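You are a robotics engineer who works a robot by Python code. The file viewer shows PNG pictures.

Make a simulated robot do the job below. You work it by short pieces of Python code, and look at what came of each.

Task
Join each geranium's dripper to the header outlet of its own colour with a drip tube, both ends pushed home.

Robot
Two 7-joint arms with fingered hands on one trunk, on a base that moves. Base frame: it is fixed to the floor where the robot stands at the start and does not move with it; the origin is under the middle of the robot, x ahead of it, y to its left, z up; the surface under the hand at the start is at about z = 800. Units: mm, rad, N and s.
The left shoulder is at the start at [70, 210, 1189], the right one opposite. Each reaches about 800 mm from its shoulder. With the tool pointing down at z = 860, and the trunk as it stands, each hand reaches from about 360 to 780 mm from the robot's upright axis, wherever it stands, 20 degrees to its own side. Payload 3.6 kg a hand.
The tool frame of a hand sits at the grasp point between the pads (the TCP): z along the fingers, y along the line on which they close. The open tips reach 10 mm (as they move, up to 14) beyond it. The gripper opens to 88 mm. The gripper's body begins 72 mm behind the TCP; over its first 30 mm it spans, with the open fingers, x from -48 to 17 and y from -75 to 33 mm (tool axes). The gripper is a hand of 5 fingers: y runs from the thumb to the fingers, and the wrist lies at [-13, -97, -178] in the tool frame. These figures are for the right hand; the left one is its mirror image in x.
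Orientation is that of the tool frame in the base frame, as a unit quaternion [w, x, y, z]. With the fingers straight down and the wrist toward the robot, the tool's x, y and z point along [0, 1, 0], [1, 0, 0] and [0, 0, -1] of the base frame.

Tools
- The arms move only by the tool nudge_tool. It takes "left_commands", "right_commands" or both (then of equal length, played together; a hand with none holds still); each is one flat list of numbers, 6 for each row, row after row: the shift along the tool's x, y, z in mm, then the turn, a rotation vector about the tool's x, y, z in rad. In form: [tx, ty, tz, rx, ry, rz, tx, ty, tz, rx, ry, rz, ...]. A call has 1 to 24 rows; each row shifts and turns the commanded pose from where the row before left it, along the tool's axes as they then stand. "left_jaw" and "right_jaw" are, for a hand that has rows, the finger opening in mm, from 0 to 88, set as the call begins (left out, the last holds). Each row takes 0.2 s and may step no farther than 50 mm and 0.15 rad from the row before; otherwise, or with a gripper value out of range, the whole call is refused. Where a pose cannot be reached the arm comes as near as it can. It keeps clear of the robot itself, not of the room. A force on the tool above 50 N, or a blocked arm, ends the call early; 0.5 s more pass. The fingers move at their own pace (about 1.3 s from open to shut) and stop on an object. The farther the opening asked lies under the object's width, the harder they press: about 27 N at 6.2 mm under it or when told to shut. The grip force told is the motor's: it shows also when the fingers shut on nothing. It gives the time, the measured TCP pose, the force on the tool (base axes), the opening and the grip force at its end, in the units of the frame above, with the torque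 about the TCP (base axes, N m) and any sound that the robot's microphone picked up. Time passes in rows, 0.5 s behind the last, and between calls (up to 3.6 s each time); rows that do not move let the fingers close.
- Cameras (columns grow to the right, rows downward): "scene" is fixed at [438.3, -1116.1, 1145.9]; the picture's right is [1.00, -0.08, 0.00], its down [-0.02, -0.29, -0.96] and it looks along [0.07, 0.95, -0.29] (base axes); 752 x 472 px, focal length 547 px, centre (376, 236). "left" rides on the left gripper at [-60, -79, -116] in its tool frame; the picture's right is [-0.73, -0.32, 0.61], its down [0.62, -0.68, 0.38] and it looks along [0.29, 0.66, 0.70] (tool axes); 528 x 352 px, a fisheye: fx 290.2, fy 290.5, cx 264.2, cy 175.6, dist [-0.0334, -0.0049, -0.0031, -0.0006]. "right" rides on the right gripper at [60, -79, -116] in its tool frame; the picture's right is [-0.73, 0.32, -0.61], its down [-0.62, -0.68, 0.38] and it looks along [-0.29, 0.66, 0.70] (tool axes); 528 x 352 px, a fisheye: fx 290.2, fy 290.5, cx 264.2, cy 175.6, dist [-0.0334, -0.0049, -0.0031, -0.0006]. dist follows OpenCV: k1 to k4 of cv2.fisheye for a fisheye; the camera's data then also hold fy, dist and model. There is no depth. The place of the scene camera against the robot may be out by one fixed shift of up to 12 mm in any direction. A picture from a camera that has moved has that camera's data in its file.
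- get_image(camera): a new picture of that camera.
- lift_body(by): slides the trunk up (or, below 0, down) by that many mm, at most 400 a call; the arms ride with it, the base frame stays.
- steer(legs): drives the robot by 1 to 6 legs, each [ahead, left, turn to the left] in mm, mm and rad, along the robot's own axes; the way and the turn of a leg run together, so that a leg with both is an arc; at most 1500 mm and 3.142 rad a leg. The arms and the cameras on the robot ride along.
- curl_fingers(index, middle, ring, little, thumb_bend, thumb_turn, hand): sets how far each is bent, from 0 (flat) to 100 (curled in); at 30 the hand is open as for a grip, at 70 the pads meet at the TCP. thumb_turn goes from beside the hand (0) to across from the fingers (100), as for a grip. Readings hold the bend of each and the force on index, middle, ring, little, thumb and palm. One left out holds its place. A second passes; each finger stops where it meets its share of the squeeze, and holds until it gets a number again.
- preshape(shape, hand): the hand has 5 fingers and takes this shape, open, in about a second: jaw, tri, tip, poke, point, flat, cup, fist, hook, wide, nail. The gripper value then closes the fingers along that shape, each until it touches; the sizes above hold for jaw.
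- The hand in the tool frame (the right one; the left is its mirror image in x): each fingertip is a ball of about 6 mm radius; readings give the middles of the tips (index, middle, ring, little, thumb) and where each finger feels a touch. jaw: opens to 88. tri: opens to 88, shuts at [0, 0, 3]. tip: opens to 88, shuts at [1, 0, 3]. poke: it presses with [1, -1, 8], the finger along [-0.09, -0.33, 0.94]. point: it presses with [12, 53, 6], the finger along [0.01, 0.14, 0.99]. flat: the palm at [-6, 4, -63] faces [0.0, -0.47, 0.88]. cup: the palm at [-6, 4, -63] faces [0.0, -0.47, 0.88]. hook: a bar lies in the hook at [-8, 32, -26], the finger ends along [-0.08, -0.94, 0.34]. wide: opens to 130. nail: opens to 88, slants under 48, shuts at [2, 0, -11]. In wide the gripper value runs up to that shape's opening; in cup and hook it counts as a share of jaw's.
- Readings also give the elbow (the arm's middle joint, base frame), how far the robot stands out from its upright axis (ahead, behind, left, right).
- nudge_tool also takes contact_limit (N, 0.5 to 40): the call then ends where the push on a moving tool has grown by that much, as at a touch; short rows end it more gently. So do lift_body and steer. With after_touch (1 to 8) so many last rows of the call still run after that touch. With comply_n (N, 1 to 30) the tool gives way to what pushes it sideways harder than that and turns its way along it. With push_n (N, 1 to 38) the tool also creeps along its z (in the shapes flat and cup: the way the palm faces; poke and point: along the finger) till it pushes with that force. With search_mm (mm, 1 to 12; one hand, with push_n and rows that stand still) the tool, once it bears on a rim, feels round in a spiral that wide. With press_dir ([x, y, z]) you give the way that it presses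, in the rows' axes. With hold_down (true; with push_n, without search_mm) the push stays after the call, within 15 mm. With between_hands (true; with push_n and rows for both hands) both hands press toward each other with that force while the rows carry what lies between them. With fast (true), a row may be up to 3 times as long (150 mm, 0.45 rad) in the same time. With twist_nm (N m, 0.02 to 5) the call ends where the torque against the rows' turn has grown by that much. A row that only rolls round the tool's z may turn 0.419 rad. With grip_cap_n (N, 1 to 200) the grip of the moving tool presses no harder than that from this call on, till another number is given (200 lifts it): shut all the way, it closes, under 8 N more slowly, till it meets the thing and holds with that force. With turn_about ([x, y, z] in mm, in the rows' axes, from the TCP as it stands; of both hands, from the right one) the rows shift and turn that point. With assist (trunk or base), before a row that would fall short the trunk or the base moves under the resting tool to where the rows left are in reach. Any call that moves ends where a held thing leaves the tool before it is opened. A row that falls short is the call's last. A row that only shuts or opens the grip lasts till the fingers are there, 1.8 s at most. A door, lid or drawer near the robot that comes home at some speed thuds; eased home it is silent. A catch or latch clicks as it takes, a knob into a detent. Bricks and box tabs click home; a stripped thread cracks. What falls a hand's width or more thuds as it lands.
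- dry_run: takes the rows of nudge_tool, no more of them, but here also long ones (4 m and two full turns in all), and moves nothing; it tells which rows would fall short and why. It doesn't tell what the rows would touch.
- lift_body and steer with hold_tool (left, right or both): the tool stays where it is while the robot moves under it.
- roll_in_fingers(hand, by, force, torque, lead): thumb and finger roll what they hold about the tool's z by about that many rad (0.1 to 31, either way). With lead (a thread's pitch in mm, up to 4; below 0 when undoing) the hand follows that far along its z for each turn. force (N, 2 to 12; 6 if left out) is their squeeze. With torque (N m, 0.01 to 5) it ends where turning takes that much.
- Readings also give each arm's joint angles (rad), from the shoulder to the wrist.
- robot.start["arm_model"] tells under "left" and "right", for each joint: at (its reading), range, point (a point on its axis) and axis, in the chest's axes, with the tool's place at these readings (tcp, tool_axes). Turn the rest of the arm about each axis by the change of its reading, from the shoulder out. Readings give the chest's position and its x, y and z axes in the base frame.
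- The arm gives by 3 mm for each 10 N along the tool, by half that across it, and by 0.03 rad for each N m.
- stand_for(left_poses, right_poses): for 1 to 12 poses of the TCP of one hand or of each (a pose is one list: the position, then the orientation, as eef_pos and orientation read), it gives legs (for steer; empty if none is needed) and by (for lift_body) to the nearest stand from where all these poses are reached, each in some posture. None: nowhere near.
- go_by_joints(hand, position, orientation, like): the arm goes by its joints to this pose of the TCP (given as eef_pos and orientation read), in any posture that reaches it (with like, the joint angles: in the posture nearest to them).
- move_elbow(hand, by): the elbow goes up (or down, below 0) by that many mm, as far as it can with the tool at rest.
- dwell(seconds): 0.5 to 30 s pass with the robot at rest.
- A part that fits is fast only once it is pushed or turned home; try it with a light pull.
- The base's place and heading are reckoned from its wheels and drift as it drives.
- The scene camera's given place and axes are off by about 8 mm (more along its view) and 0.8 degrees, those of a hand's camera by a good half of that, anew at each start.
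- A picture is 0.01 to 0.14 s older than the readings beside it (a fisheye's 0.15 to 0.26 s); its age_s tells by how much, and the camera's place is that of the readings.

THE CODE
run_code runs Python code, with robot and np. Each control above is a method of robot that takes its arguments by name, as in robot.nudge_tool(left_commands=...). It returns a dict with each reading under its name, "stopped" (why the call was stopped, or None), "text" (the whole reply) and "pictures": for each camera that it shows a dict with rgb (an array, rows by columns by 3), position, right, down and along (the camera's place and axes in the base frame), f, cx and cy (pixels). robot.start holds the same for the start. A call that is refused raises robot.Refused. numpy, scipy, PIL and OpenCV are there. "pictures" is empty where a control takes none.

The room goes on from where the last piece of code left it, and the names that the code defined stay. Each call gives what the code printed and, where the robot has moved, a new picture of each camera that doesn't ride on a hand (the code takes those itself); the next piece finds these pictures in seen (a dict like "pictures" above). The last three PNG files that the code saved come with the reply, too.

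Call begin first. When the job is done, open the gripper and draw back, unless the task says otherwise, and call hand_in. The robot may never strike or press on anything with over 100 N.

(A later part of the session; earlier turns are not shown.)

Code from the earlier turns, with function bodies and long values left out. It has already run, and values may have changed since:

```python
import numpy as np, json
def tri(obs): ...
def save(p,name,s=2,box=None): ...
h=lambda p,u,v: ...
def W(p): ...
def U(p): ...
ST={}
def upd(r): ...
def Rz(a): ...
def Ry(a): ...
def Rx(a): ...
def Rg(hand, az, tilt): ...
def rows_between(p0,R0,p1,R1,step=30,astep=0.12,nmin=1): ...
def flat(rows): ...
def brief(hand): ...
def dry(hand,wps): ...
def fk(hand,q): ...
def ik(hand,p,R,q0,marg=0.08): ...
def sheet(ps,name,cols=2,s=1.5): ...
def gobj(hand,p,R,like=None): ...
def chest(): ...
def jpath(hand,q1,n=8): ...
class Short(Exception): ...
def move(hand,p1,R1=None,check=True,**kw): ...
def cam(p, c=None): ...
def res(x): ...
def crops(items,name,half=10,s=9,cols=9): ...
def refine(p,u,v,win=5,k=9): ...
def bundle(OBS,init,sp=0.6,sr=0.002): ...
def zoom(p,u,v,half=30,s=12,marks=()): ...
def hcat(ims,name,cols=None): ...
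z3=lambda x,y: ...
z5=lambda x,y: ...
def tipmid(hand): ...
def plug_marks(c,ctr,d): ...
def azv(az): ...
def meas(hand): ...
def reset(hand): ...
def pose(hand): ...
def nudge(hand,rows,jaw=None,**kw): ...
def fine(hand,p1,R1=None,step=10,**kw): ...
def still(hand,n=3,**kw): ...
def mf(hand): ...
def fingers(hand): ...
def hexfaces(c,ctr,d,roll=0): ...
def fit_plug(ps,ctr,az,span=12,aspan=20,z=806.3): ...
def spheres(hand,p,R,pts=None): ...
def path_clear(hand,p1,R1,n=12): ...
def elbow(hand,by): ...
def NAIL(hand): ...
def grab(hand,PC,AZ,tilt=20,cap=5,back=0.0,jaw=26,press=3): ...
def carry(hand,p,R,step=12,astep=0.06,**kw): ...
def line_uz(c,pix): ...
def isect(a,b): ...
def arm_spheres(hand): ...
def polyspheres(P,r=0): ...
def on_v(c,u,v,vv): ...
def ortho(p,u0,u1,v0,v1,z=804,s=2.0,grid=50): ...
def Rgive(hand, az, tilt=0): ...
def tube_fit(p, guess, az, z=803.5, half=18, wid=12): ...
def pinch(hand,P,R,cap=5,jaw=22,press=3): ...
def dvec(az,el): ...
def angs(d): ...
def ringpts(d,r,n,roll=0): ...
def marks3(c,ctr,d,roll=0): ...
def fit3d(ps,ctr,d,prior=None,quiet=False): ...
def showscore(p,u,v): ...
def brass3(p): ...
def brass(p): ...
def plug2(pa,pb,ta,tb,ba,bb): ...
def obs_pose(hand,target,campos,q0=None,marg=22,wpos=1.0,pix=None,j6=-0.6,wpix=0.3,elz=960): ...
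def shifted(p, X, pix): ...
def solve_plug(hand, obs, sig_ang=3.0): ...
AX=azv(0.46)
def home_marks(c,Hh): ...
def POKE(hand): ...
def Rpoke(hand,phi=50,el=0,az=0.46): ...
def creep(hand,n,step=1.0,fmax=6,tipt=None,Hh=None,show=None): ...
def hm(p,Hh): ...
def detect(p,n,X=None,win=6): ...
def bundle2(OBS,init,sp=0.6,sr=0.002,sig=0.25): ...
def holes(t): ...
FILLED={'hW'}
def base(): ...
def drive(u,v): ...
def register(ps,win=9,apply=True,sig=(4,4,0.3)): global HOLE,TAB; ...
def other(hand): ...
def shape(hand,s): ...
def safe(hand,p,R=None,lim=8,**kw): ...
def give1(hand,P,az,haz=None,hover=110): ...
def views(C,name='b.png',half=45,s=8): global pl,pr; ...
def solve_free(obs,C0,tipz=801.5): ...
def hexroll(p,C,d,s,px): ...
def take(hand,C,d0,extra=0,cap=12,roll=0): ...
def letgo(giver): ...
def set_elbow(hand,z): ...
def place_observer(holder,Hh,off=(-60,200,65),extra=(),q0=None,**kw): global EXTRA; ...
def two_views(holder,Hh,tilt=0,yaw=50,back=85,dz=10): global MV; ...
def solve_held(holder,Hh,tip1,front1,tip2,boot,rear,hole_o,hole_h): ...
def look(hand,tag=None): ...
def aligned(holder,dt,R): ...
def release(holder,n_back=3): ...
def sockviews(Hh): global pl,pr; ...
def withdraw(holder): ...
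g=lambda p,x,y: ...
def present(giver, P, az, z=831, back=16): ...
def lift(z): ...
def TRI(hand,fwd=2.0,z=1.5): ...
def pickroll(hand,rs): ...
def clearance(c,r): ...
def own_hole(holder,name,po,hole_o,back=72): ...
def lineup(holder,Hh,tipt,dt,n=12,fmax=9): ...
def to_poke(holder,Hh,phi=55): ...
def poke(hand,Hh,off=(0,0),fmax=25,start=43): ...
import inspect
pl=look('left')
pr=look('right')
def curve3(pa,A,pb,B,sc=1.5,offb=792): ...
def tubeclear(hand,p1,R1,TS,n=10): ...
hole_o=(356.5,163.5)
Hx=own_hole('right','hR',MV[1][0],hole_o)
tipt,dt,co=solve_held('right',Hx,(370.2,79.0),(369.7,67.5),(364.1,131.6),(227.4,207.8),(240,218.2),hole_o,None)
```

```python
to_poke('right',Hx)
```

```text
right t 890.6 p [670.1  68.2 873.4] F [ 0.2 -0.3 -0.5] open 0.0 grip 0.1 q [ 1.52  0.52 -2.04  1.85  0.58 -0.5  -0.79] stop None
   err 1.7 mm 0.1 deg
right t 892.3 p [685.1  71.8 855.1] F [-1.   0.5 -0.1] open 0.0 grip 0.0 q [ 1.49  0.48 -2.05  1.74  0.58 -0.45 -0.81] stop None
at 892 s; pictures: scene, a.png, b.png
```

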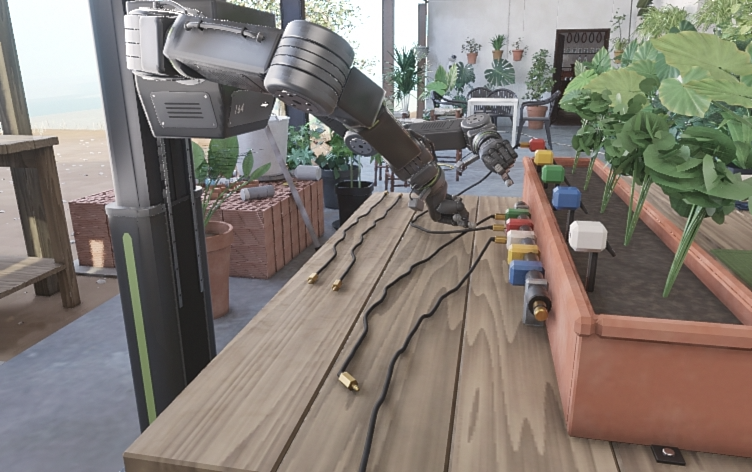

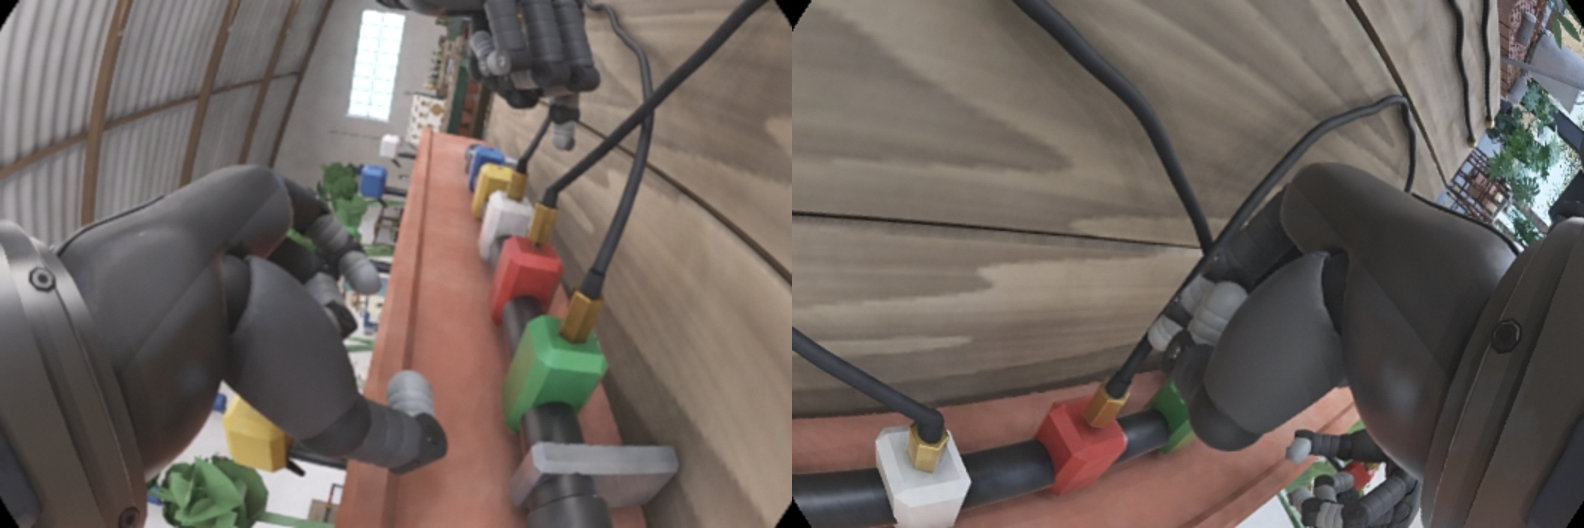

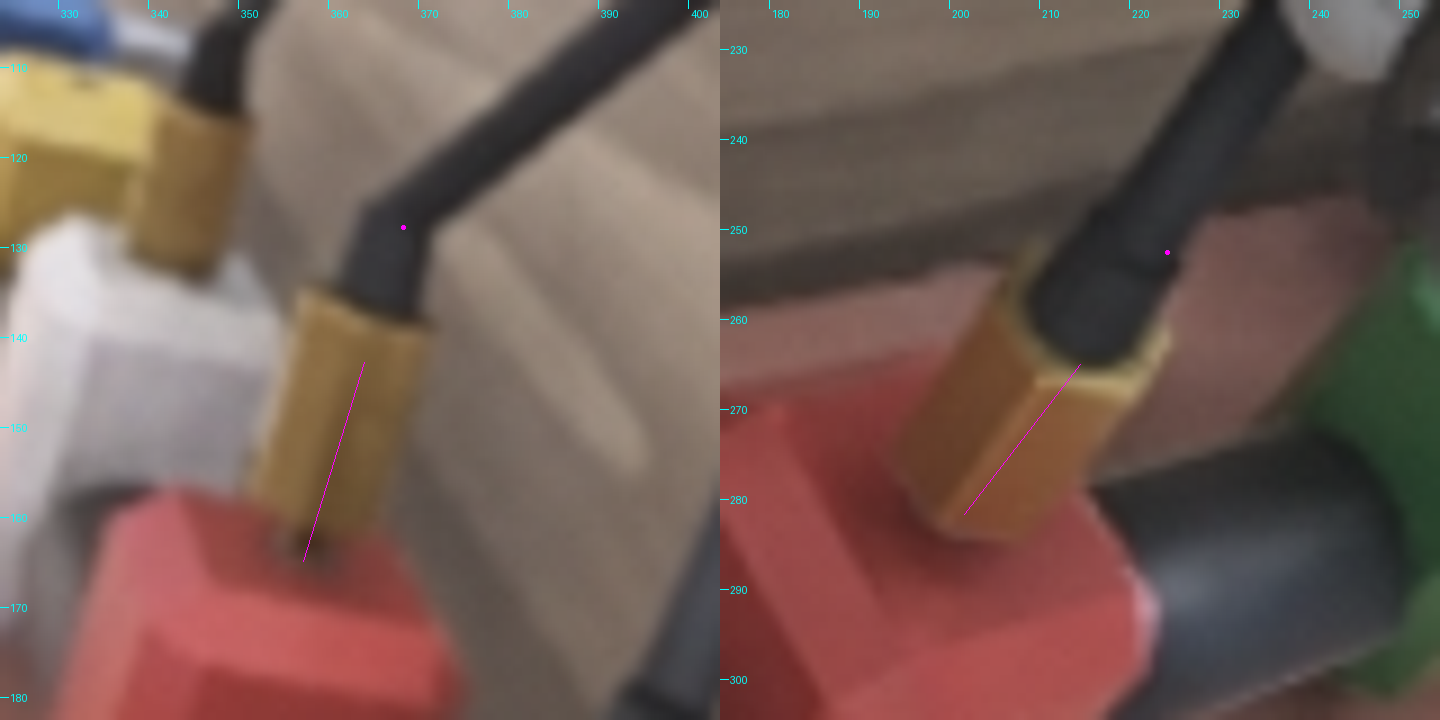

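```python
poke('right',Hx,(-0.5,0.3)); sockviews(Hx)
```

```text
touch at [-34.2  -0.4  -0.7] True
ball [-38.7  -5.8   2.3] F [-2.3  0.5 -0.6] [ 3.4 -4.1  1.4] 
ball [-38.5  -2.4   2.2] F [-1.  -0.6  1. ] [ 2.3 -0.1  2. ] 
ball [-37.   -3.4   0.4] F [-3.7 -0.7  2. ] [2.6 0.8 3.3] 
ball [-36.9  -3.1   0.2] F [-6.5 -1.9  1.6] [2.6 0.8 3.3] 
ball [-36.7  -3.5   0.8] F [-8.9 -2.   1.4] [2.6 0.8 3.3] 
ball [-38.   -2.9  -0.2] F [-11.   -1.8   1.9] [2.6 0.8 3.3] 
ball [-37.8  -2.8  -0.1] F [-13.4  -1.8   1.3] [2.6 0.8 3.3] 
ball [-36.1  -1.7  -0.7] F [-15.2  -2.1   1. ] [2.6 0.8 3.3] 
ball [-36.4  -0.4  -0.5] F [-19.   -1.8   1.6] [1.8 2.  3.7] 
ball [-37.4  -0.7   0.2] F [-21.3  -1.1   1.5] [ 1.6 -0.7  2.5] 
ball [-37.3  -0.9   0.4] F [-22.7  -0.7   1.5] [ 1.6 -0.7  2.5] 
ball [-36.6  -1.7  -0.4] F [-24.6  -1.2   2.1] [2.5 1.  2.9] 
ball [-36.9   0.4   1.1] F [-28.1  -3.3   3.1] [0.9 2.6 3.5]
at 912 s; pictures: scene, a.png, b.png
```

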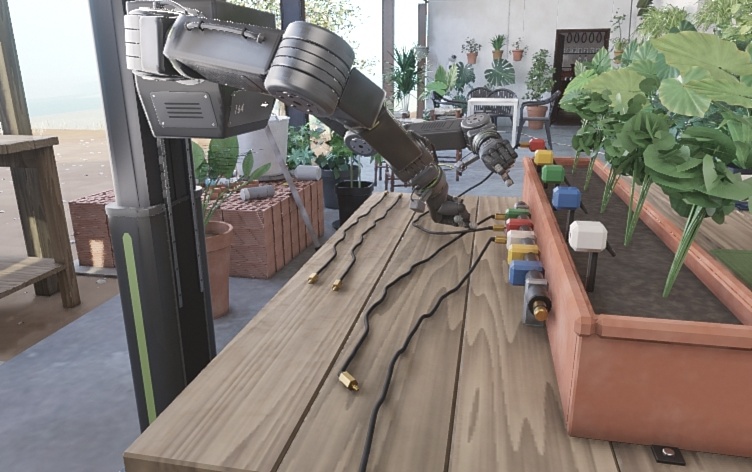

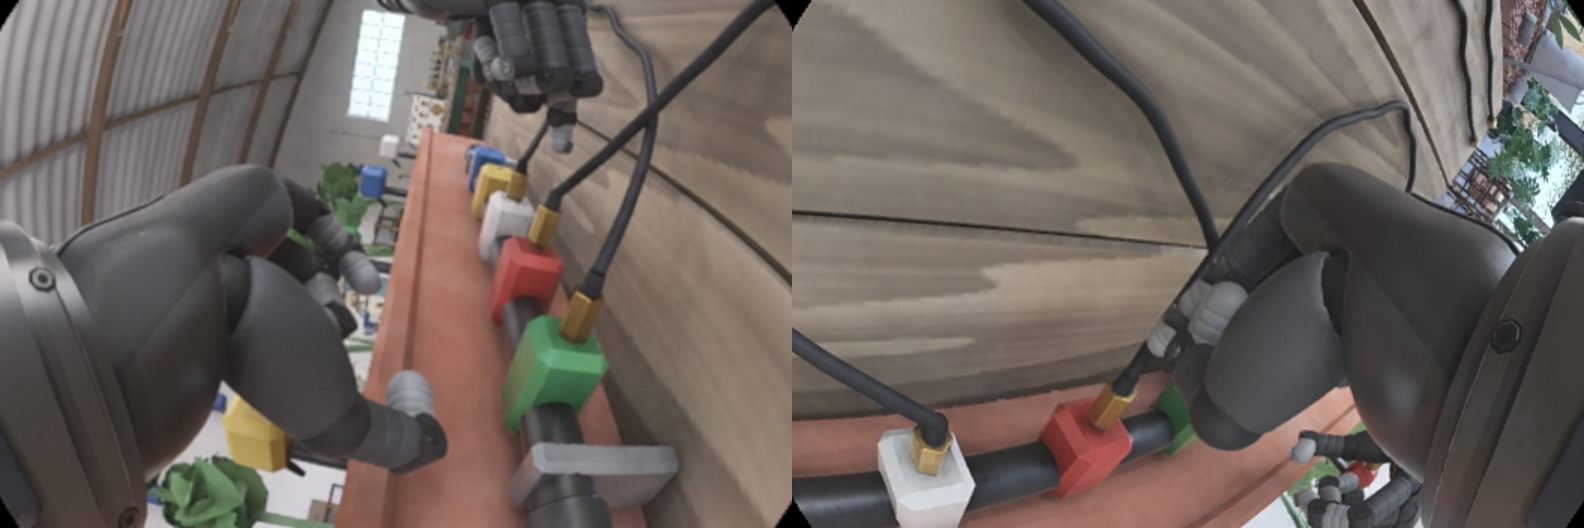

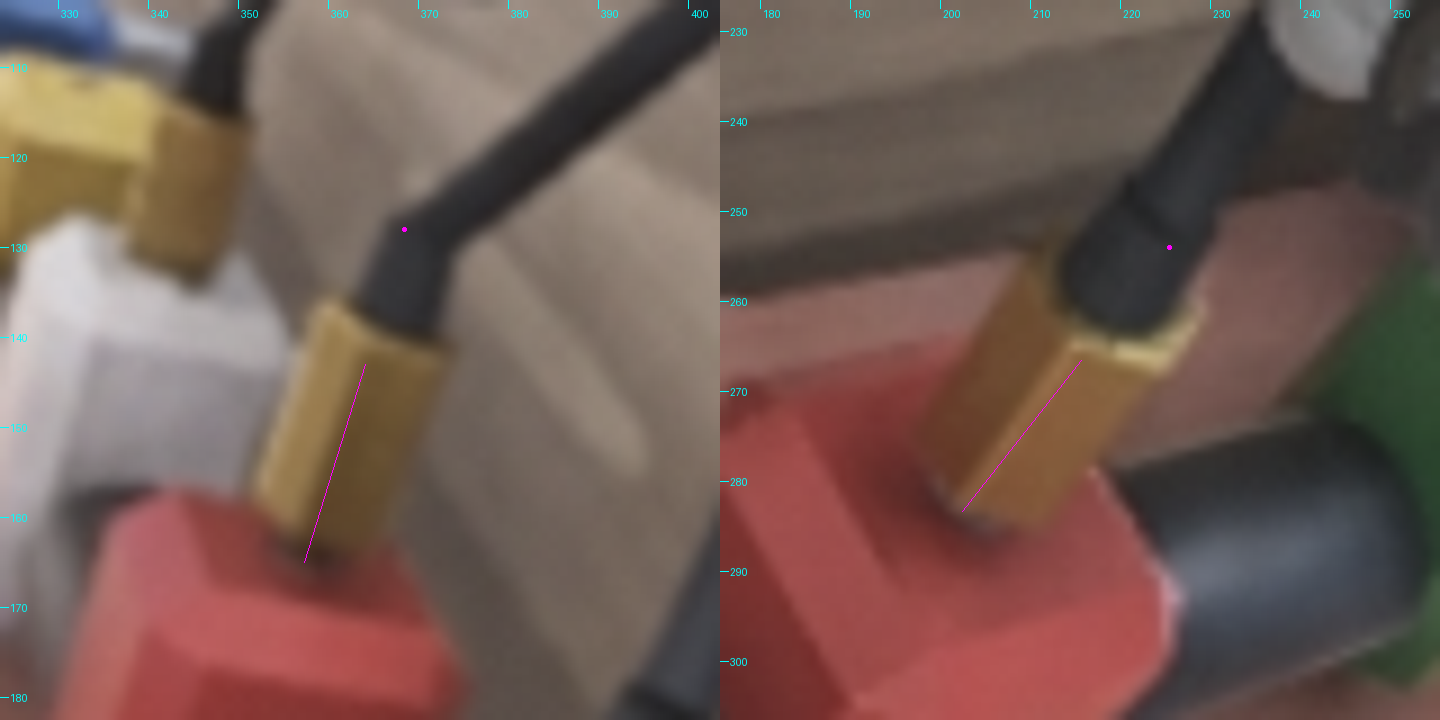

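```python
cl=shifted(pl,Hx,hole_o); cr=cam(pr)
for nm,a,b in (('boot',(369.8,128.8),(225.8,251.3)),('rear',(366,138.3),(220.5,258.5)),('front',(358,159),(206,277.5))):
    X,e=tri([(cl,*a),(cr,*b)]); print(nm,(X-Hx).round(1),np.round(e,1))
```

```text
boot [-32.3   1.9  -1.9] [0.3 0.3]
rear [-24.3   2.3  -1.4] [0.9 0.9]
front [-4.9  0.9 -0.5] [0.8 0.8]
at 912 s; pictures: none, as the robot has not moved
```

```python
def poke2(hand,Hh,off=(0,0),lean=(0,0),fmax=25,start=43,gain=0.35,n=24,step=1.1):
    # lean: wanted side force on the plug (v,z) as a share of the push
    R=pose(hand)[1]; T_=POKE(hand); side=np.array([-AX[1],AX[0],0])
    fine(hand,Hh-start*AX+[0,off[0],off[1]]-R@T_,R,step=3); still(hand,4); F0=mf(hand)
    r=nudge(hand,[list(R.T@(AX*1.0))+[0,0,0]]*14,contact_limit=3); print('touch at',(meas(hand)[0]+R@T_-Hh).round(1),bool(r['stopped']))
    lat=np.zeros(2); tot=np.zeros(2)
    for i in range(n):
        r=nudge(hand,[list(R.T@(AX*step+side*lat[0]+[0,0,lat[1]]))+[0,0,0]]+[[0]*6]*2); F=mf(hand)-F0*0; P,Rm=meas(hand); tip=np.array(ST[hand+'_fingertips'][0])
        X=P+Rm@tip-Hh; print('ball',X.round(1),'F',F.round(1),'side',tot.round(1),r['stopped'] or '')
        if r['stopped'] or -F[0]>fmax or np.hypot(*X[1:])>10 or X[0]>-27: break
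        err=np.array(lean)*(-F[0])-(-F[1:]); lat=np.clip(gain*err,-0.8,0.8)*(-F[0]>3); lat=np.clip(tot+lat,-6,6)-tot; tot+=lat
    still(hand,2)
    nudge(hand,[list(R.T@(-AX*6))+[0,0,0]]*6); reset(hand); still(hand)
poke2('right',Hx,(1.5,-2.0),lean=(-0.05,0.05)); sockviews(Hx)
```

```text
touch at [-33.5   2.6  -0.7] True
ball [-37.6   2.2  -1.3] F [-2.9 -0.2  0.1] side [0. 0.] 
ball [-38.3   1.3  -0.3] F [-3.9  0.1  0.6] side [0. 0.] 
ball [-38.5  -0.2   2.2] F [-4.7  0.3 -0. ] side [-0.   0.3] 
ball [-36.    1.4   0.1] F [-6.4 -0.4  0.3] side [-0.   0.4] 
ball [-36.    1.5   0.1] F [-6.4 -0.7  0.2] side [-0.3  0.6] 
ball [-35.5   1.3   0.4] F [-7.8 -0.4  0.1] side [-0.6  0.8] 
ball [-35.8   2.4   0.2] F [-9.9 -0.1  0.1] side [-0.9  0.9] 
ball [-35.5   2.2  -0.1] F [-10.8   0.3   0.9] side [-1.1  1.2] 
ball [-35.7  -1.7   2.6] F [-12.3   1.6   0.5] side [-1.2  1.7] 
ball [-33.1   0.6   4.8] F [-12.7   0.4   0.4] side [-0.9  2. ] 
ball [-32.4   0.7   4.2] F [-13.    0.4   0.4] side [-1.   2.4] 
ball [-32.2   0.5   3.3] F [-14.   -0.1   0.5] side [-1.   2.8] 
ball [-32.3   4.3   1.8] F [-13.8  -0.5   0.9] side [-1.3  3.2] 
ball [-31.6   0.5   3.4] F [-15.9  -0.2  -0.2] side [-1.7  3.7] 
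ball [-31.5   0.6   3.7] F [-18.2   0.8  -1. ] side [-2.1  3.9] 
ball [-32.    1.3   4.3] F [-20.5   2.   -0.5] side [-2.1  3.9] 
ball [-25.    0.5   6.8] F [-8.3  4.4  3.9] side [-1.8  4.1]
at 935 s; pictures: scene, a.png, b.png
```

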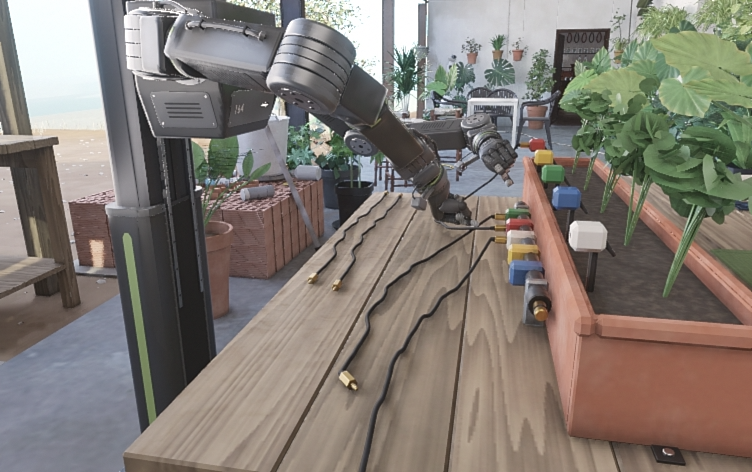

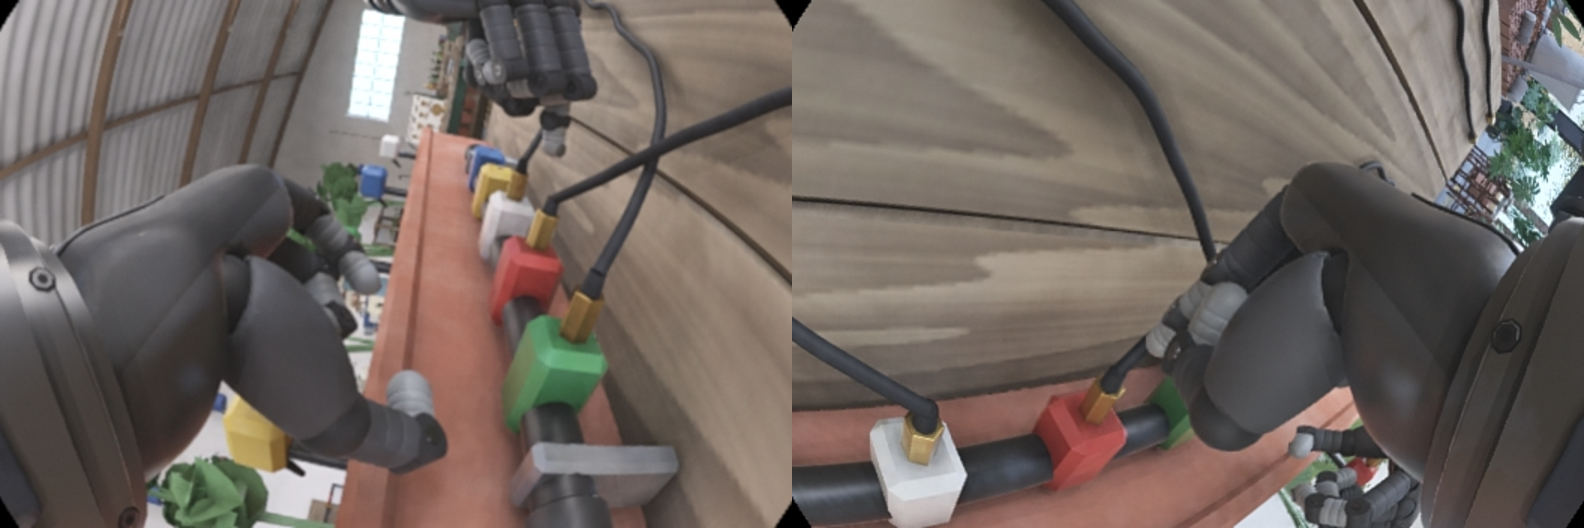

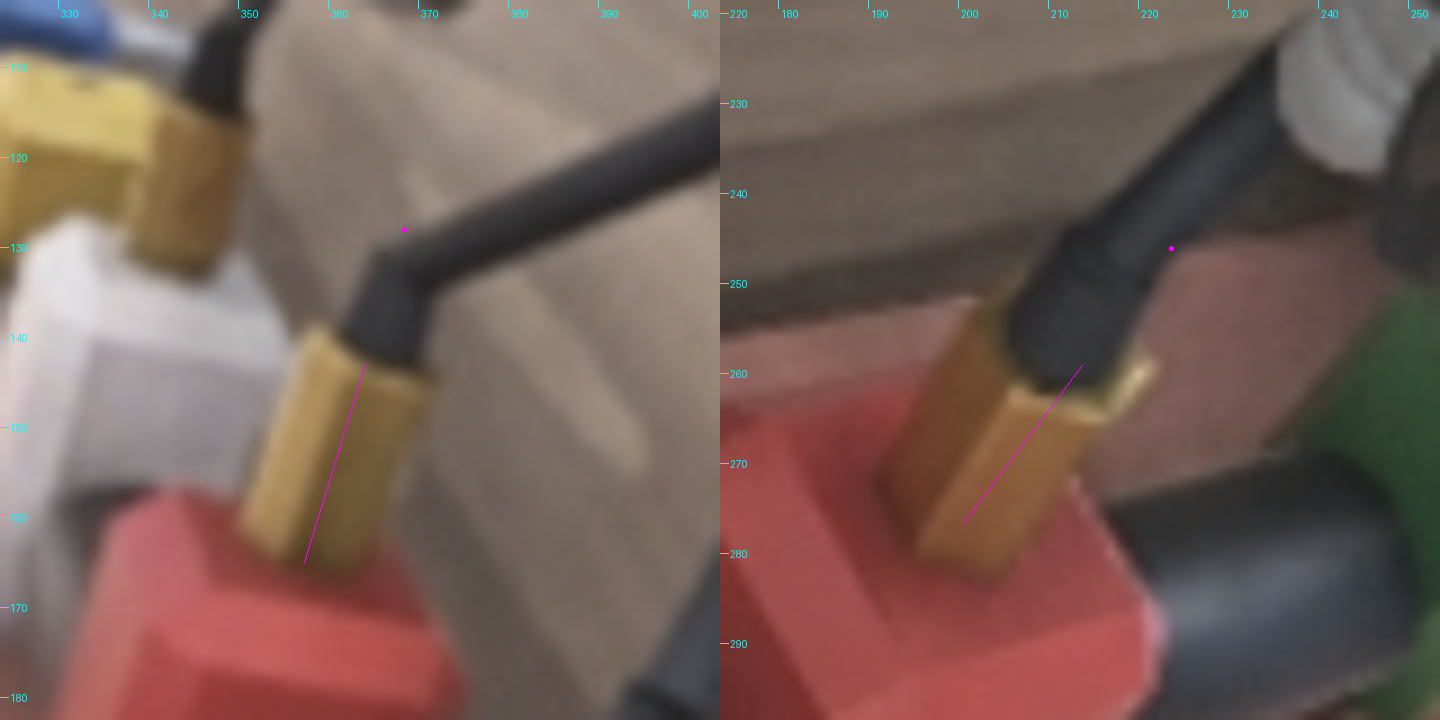

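```python
cl=shifted(pl,Hx,hole_o); cr=cam(pr)
for nm,a,b in (('boot',(368,132.5),(216,247.5)),('rear',(364.5,141.8),(212,255.3)),('front',(356.5,163.5),(200,276))):
    X,e=tri([(cl,*a),(cr,*b)]); print(nm,(X-Hx).round(1),np.round(e,1))
poke2('right',Hx,(0,-1.0),lean=(0,0),start=40,fmax=24,step=1.4,gain=0.2); sockviews(Hx)
```

```text
boot [-28.1  -1.5  -2.5] [0.4 0.4]
rear [-20.2  -0.4  -1.9] [0.8 0.8]
front [-0.  -0.2 -0.3] [0.2 0.2]
touch at [-29.7   1.2  -1. ] True
ball [-35.5   1.9  -1.4] F [-2.1 -1.5  1.5] side [0. 0.] 
ball [-35.5  -0.6  -1. ] F [-3.6 -0.4  0.6] side [0. 0.] 
ball [-34.9  -0.9  -0.6] F [-6.4 -0.9  0.4] side [-0.1  0.1] 
ball [-31.7   0.1   1.2] F [-8.8 -0.1 -0. ] side [-0.3  0.2] 
ball [-33.3   0.8   0.4] F [-10.5  -0.7   0.4] side [-0.3  0.2] 
ball [-33.2   0.6   0.4] F [-13.6  -1.1   0.2] side [-0.4  0.3] 
ball [-33.    0.6   0.6] F [-16.4  -1.2   1.1] side [-0.6  0.3] 
ball [-32.2   0.8   1.1] F [-18.7  -1.   -0.2] side [-0.9  0.6] 
ball [-32.8   1.5   1.2] F [-21.5  -0.5   1. ] side [-1.   0.5] 
ball [-32.2  -0.8   1.4] F [-24.6  -1.    0.4] side [-1.1  0.7]
at 953 s; pictures: scene, a.png, b.png
```

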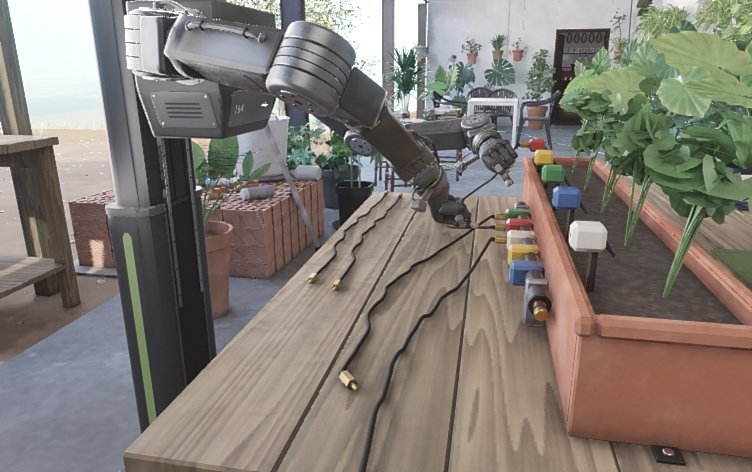

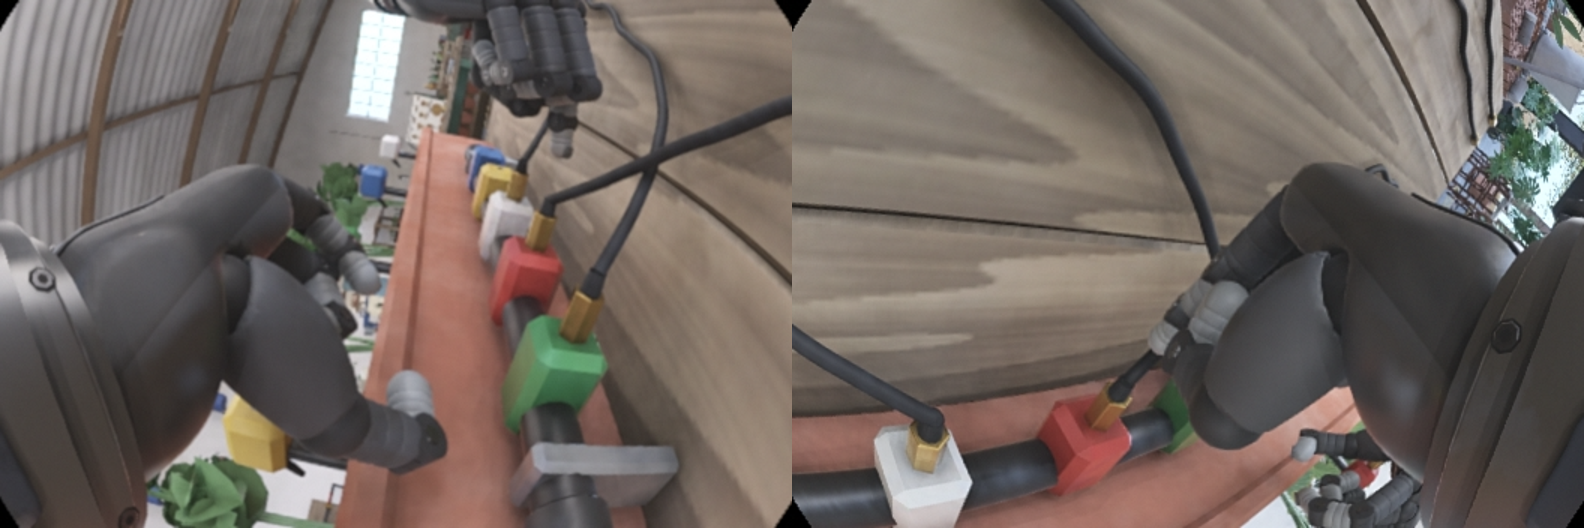

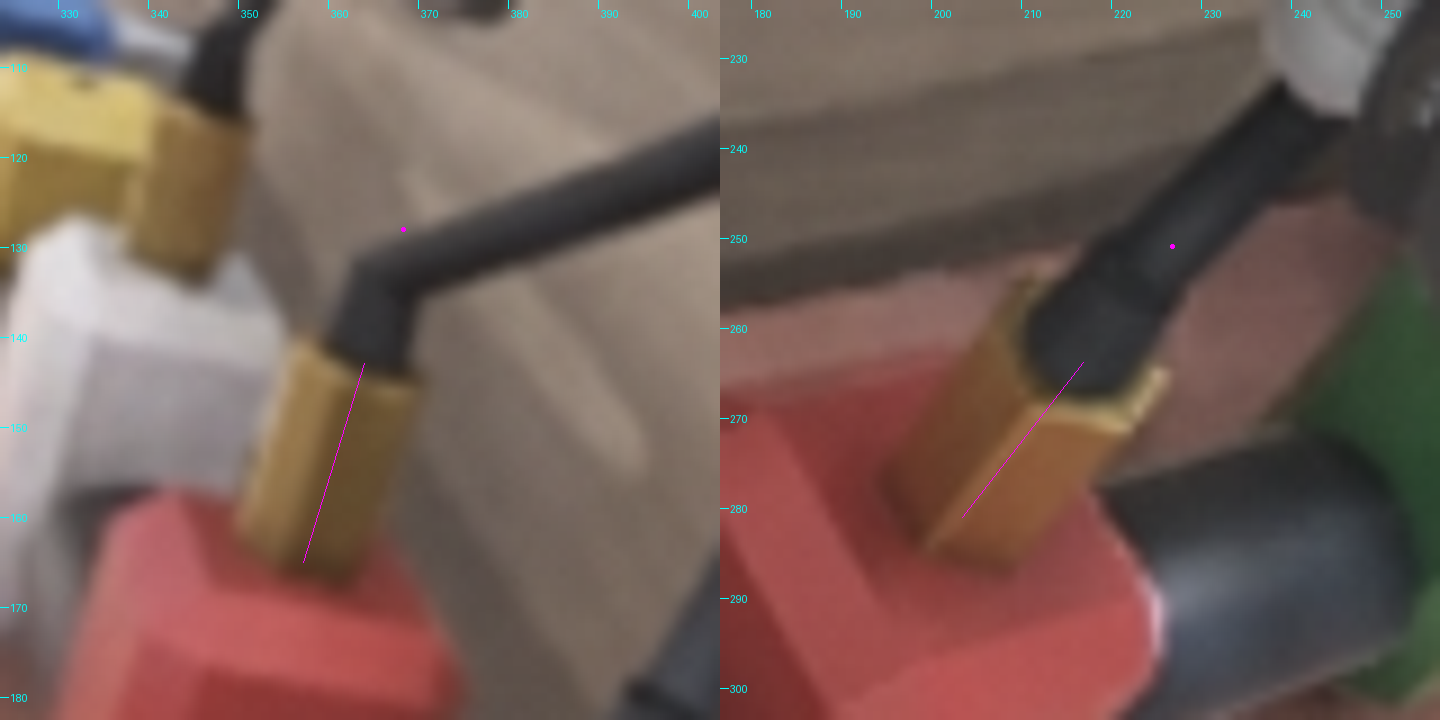

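```python
FILLED.add('hR')
withdraw('right')
drive(0,-70)
shape('left','nail'); shape('right','tri')
b=base()[0]
move('left',[b[0]+470,b[1]+130,930],Rg('left',70,0),quiet=True); move('right',[b[0]+470,b[1]-220,930],Rg('right',-70,0),quiet=True); still('left',3)
pl=look('left'); pr=look('right'); register([pl,pr]); sheet([pl,pr],'a.png',2,1.5)
hcat([ortho(pl,380,740,-250,200,s=1.6),ortho(pr,380,740,-350,100,s=1.6)],'b.png'); brief('left'); brief('right')
```

```text
left t 958.1 p [ 604.6  330.4 1001.5] F [ 0.1 -0.4  0.3] open 35.5 grip 0.0 q [ 0.76  1.22 -0.62  2.11  1.29 -1.21  0.23] stop None
   err 4.2 mm 0.4 deg
left t 963.6 p [ 604.6  330.4 1001.5] F [ 0.9 -0.9  0.9] open 35.5 grip 0.1 q [ 0.75  1.22 -0.63  2.11  1.28 -1.2   0.23] stop None
right t 963.6 p [ 607.3 -187.9 1001.2] F [ 0.3 -0.7  0.2] open 0.0 grip 0.0 q [ 1.65  1.32 -1.66  2.11  1.38 -0.94  0.34] stop None
base [ -4.  -75.3] 0.002 None
no holes seen
left t 974.1 p [467.5  54.8 929.1] F [-0.5 -0.4  0.6] open 35.5 grip 0.0 q [ 1.    0.92 -1.19  2.22  0.75 -1.28  0.9 ] stop None
right t 974.1 p [ 465.1 -295.4  931. ] F [ 0.7  0.3 -0.8] open 79.6 grip 0.0 q [ 1.47  1.23 -1.72  2.22  0.91 -0.92  0.86] stop None
at 975 s; pictures: scene, a.png, b.png
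```

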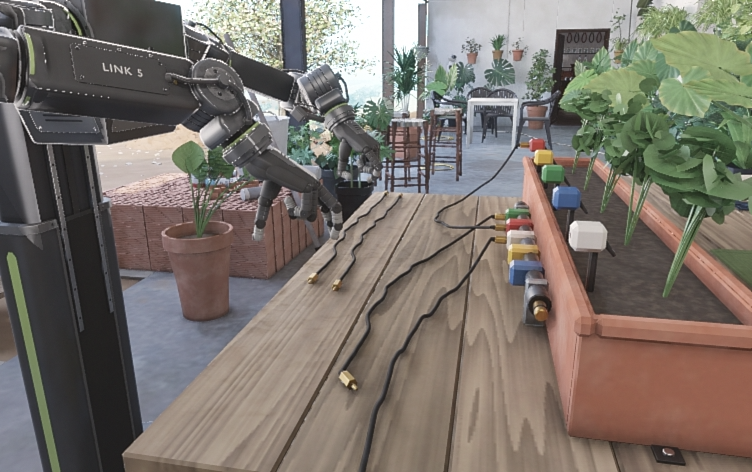

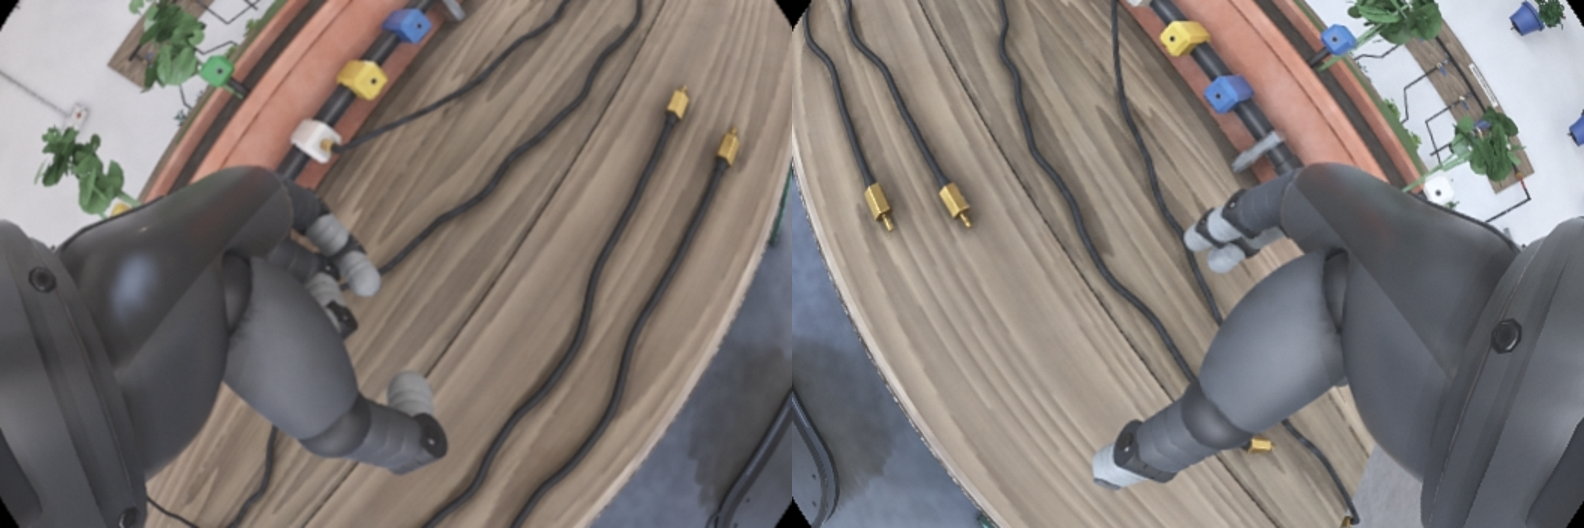

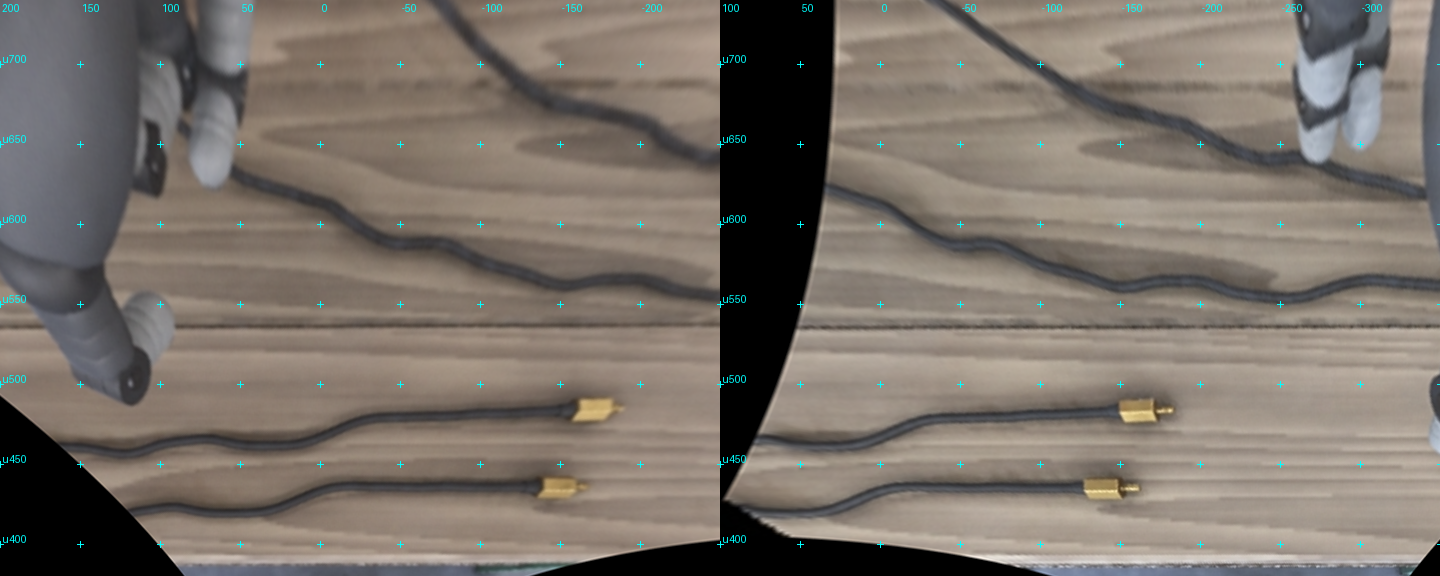

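```python
move('right',[490,-320,950],Rg('right',-80,0),quiet=True)
Q,a=give1('left',[479,-51],-88); still('left',2); views(np.array([479,-80,815]),half=70,s=5)
```

```text
tube [479.8 -61.  803.5] az -88.9 rms 0.08
touch [ 0.4 -1.3 -1.7] True
shut [ 0.4 -1.1 -1.9] None [0.23 0.23 2.95]
  tips [-2.8, 3.7, -9.3] [-2.2, -10.8, -11.2] ff [1.5, 0.1, 0.0, 0.0, 1.1, 0.0] open 0.0 grip 5.0
   [[-6.0, 1.2, -3.9], None, None, None, [1.4, -5.4, -4.2]]
left t 992.7 p [479.7 -49.9 819. ] F [-0.  -0.2 -0.2] open 0.0 grip 5.5 q [ 1.46  0.36 -2.06  1.88  0.6  -1.26  1.92] stop None
at 994 s; pictures: scene, a.png, b.png
```

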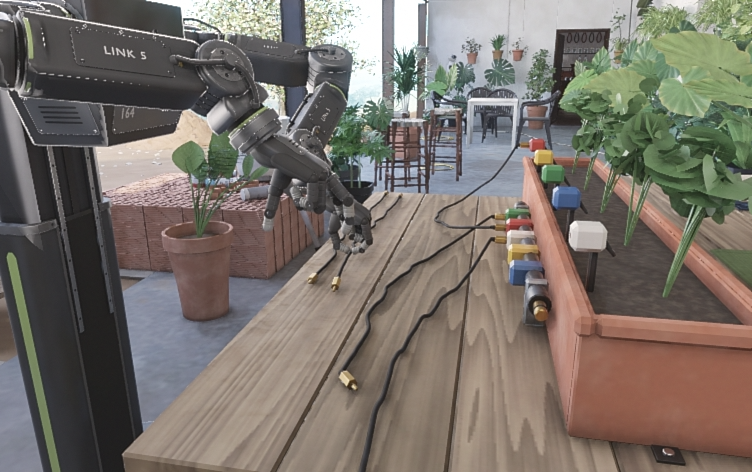

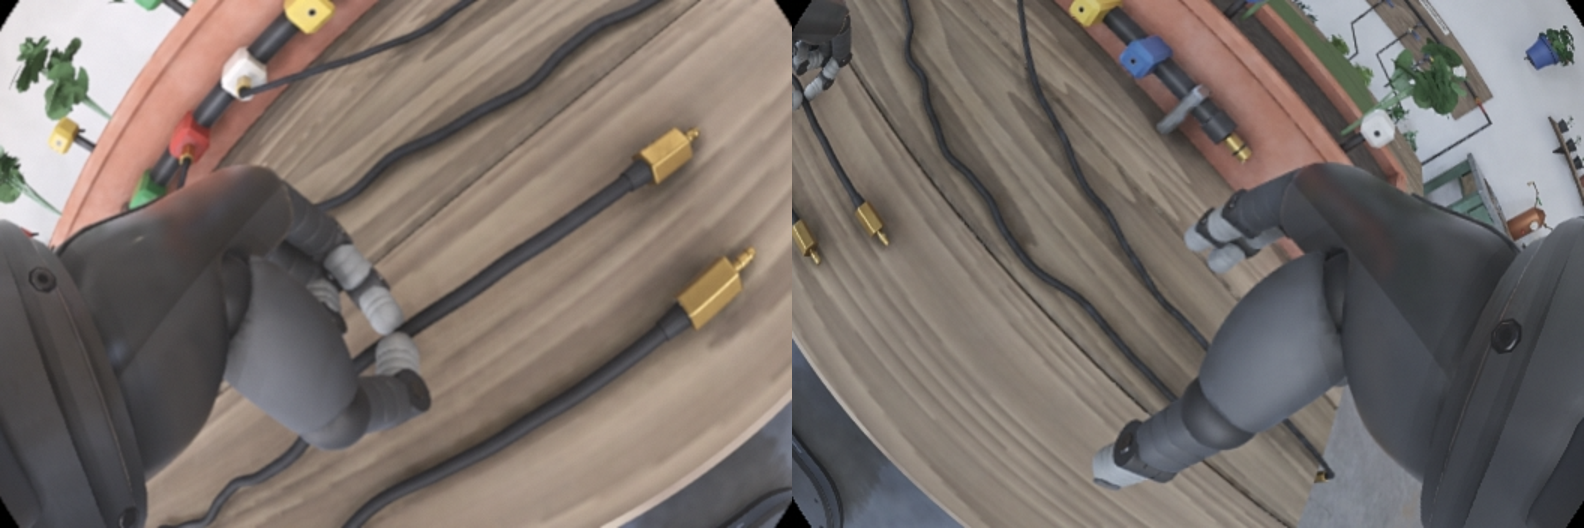

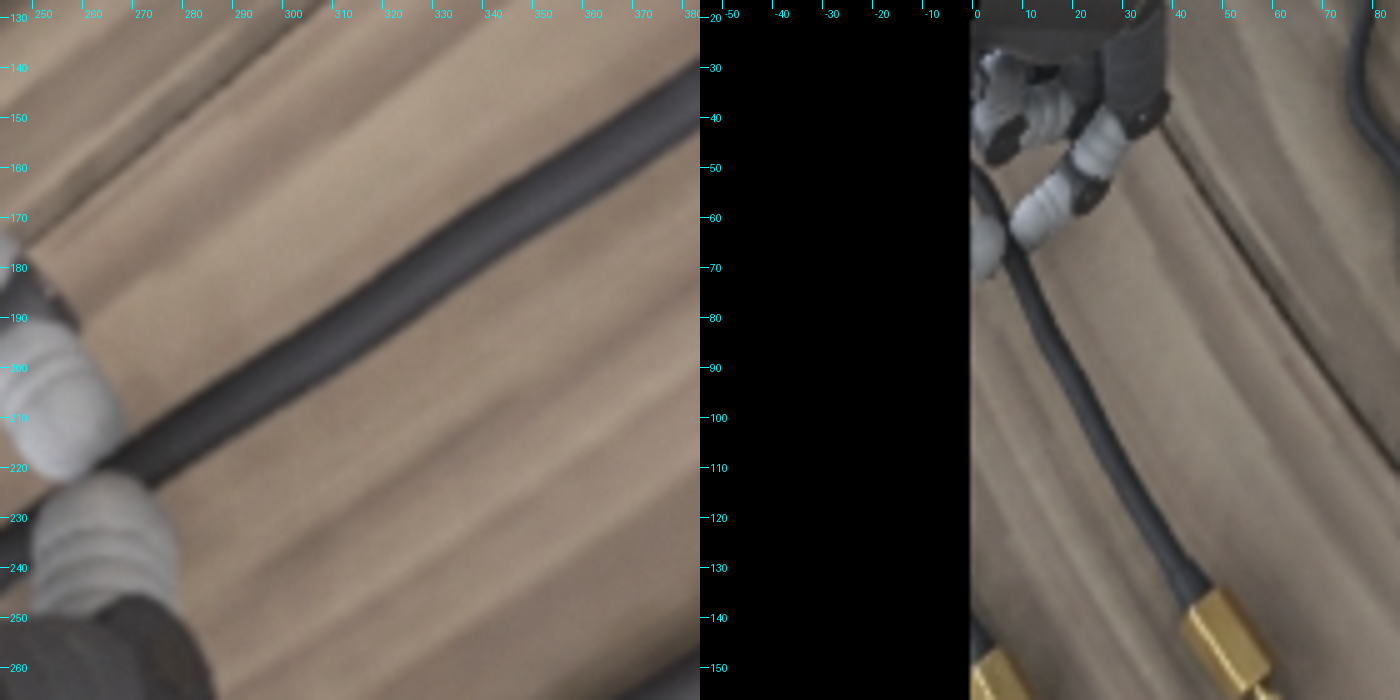

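```python
C=present('left',[508,-58],-88,z=832,back=18); brief('left'); brief('right'); print(C)
```

```text
tips [-3.4, 5.3, -9.2] [-2.2, -10.8, -11.2] ff [0.1, 0.1, 0.0, 0.0, 0.0, 0.1] open 0.0 grip 5.0
right t 1002.7 p [ 513.3 -202.4  867.4] F [ 0.1  0.8 -0.6] open 25.5 grip 0.1 q [ 1.14  1.01 -1.62  1.93  0.72 -0.48  1.49] stop None
   err 1.5 mm 0.2 deg
left t 1005.7 p [508.  -57.9 832.1] F [ 0.5 -0.2 -1.1] open 0.0 grip 5.3 q [ 1.46  0.44 -2.01  1.84  0.57 -1.05  1.94] stop None
right t 1005.7 p [ 513.3 -202.4  867.4] F [-0.4  0.5 -0.1] open 25.5 grip 0.0 q [ 1.14  1.01 -1.62  1.93  0.72 -0.48  1.49] stop None
[ 511.909 -169.932  815.   ]
at 1006 s; pictures: scene, a.png, b.png
```

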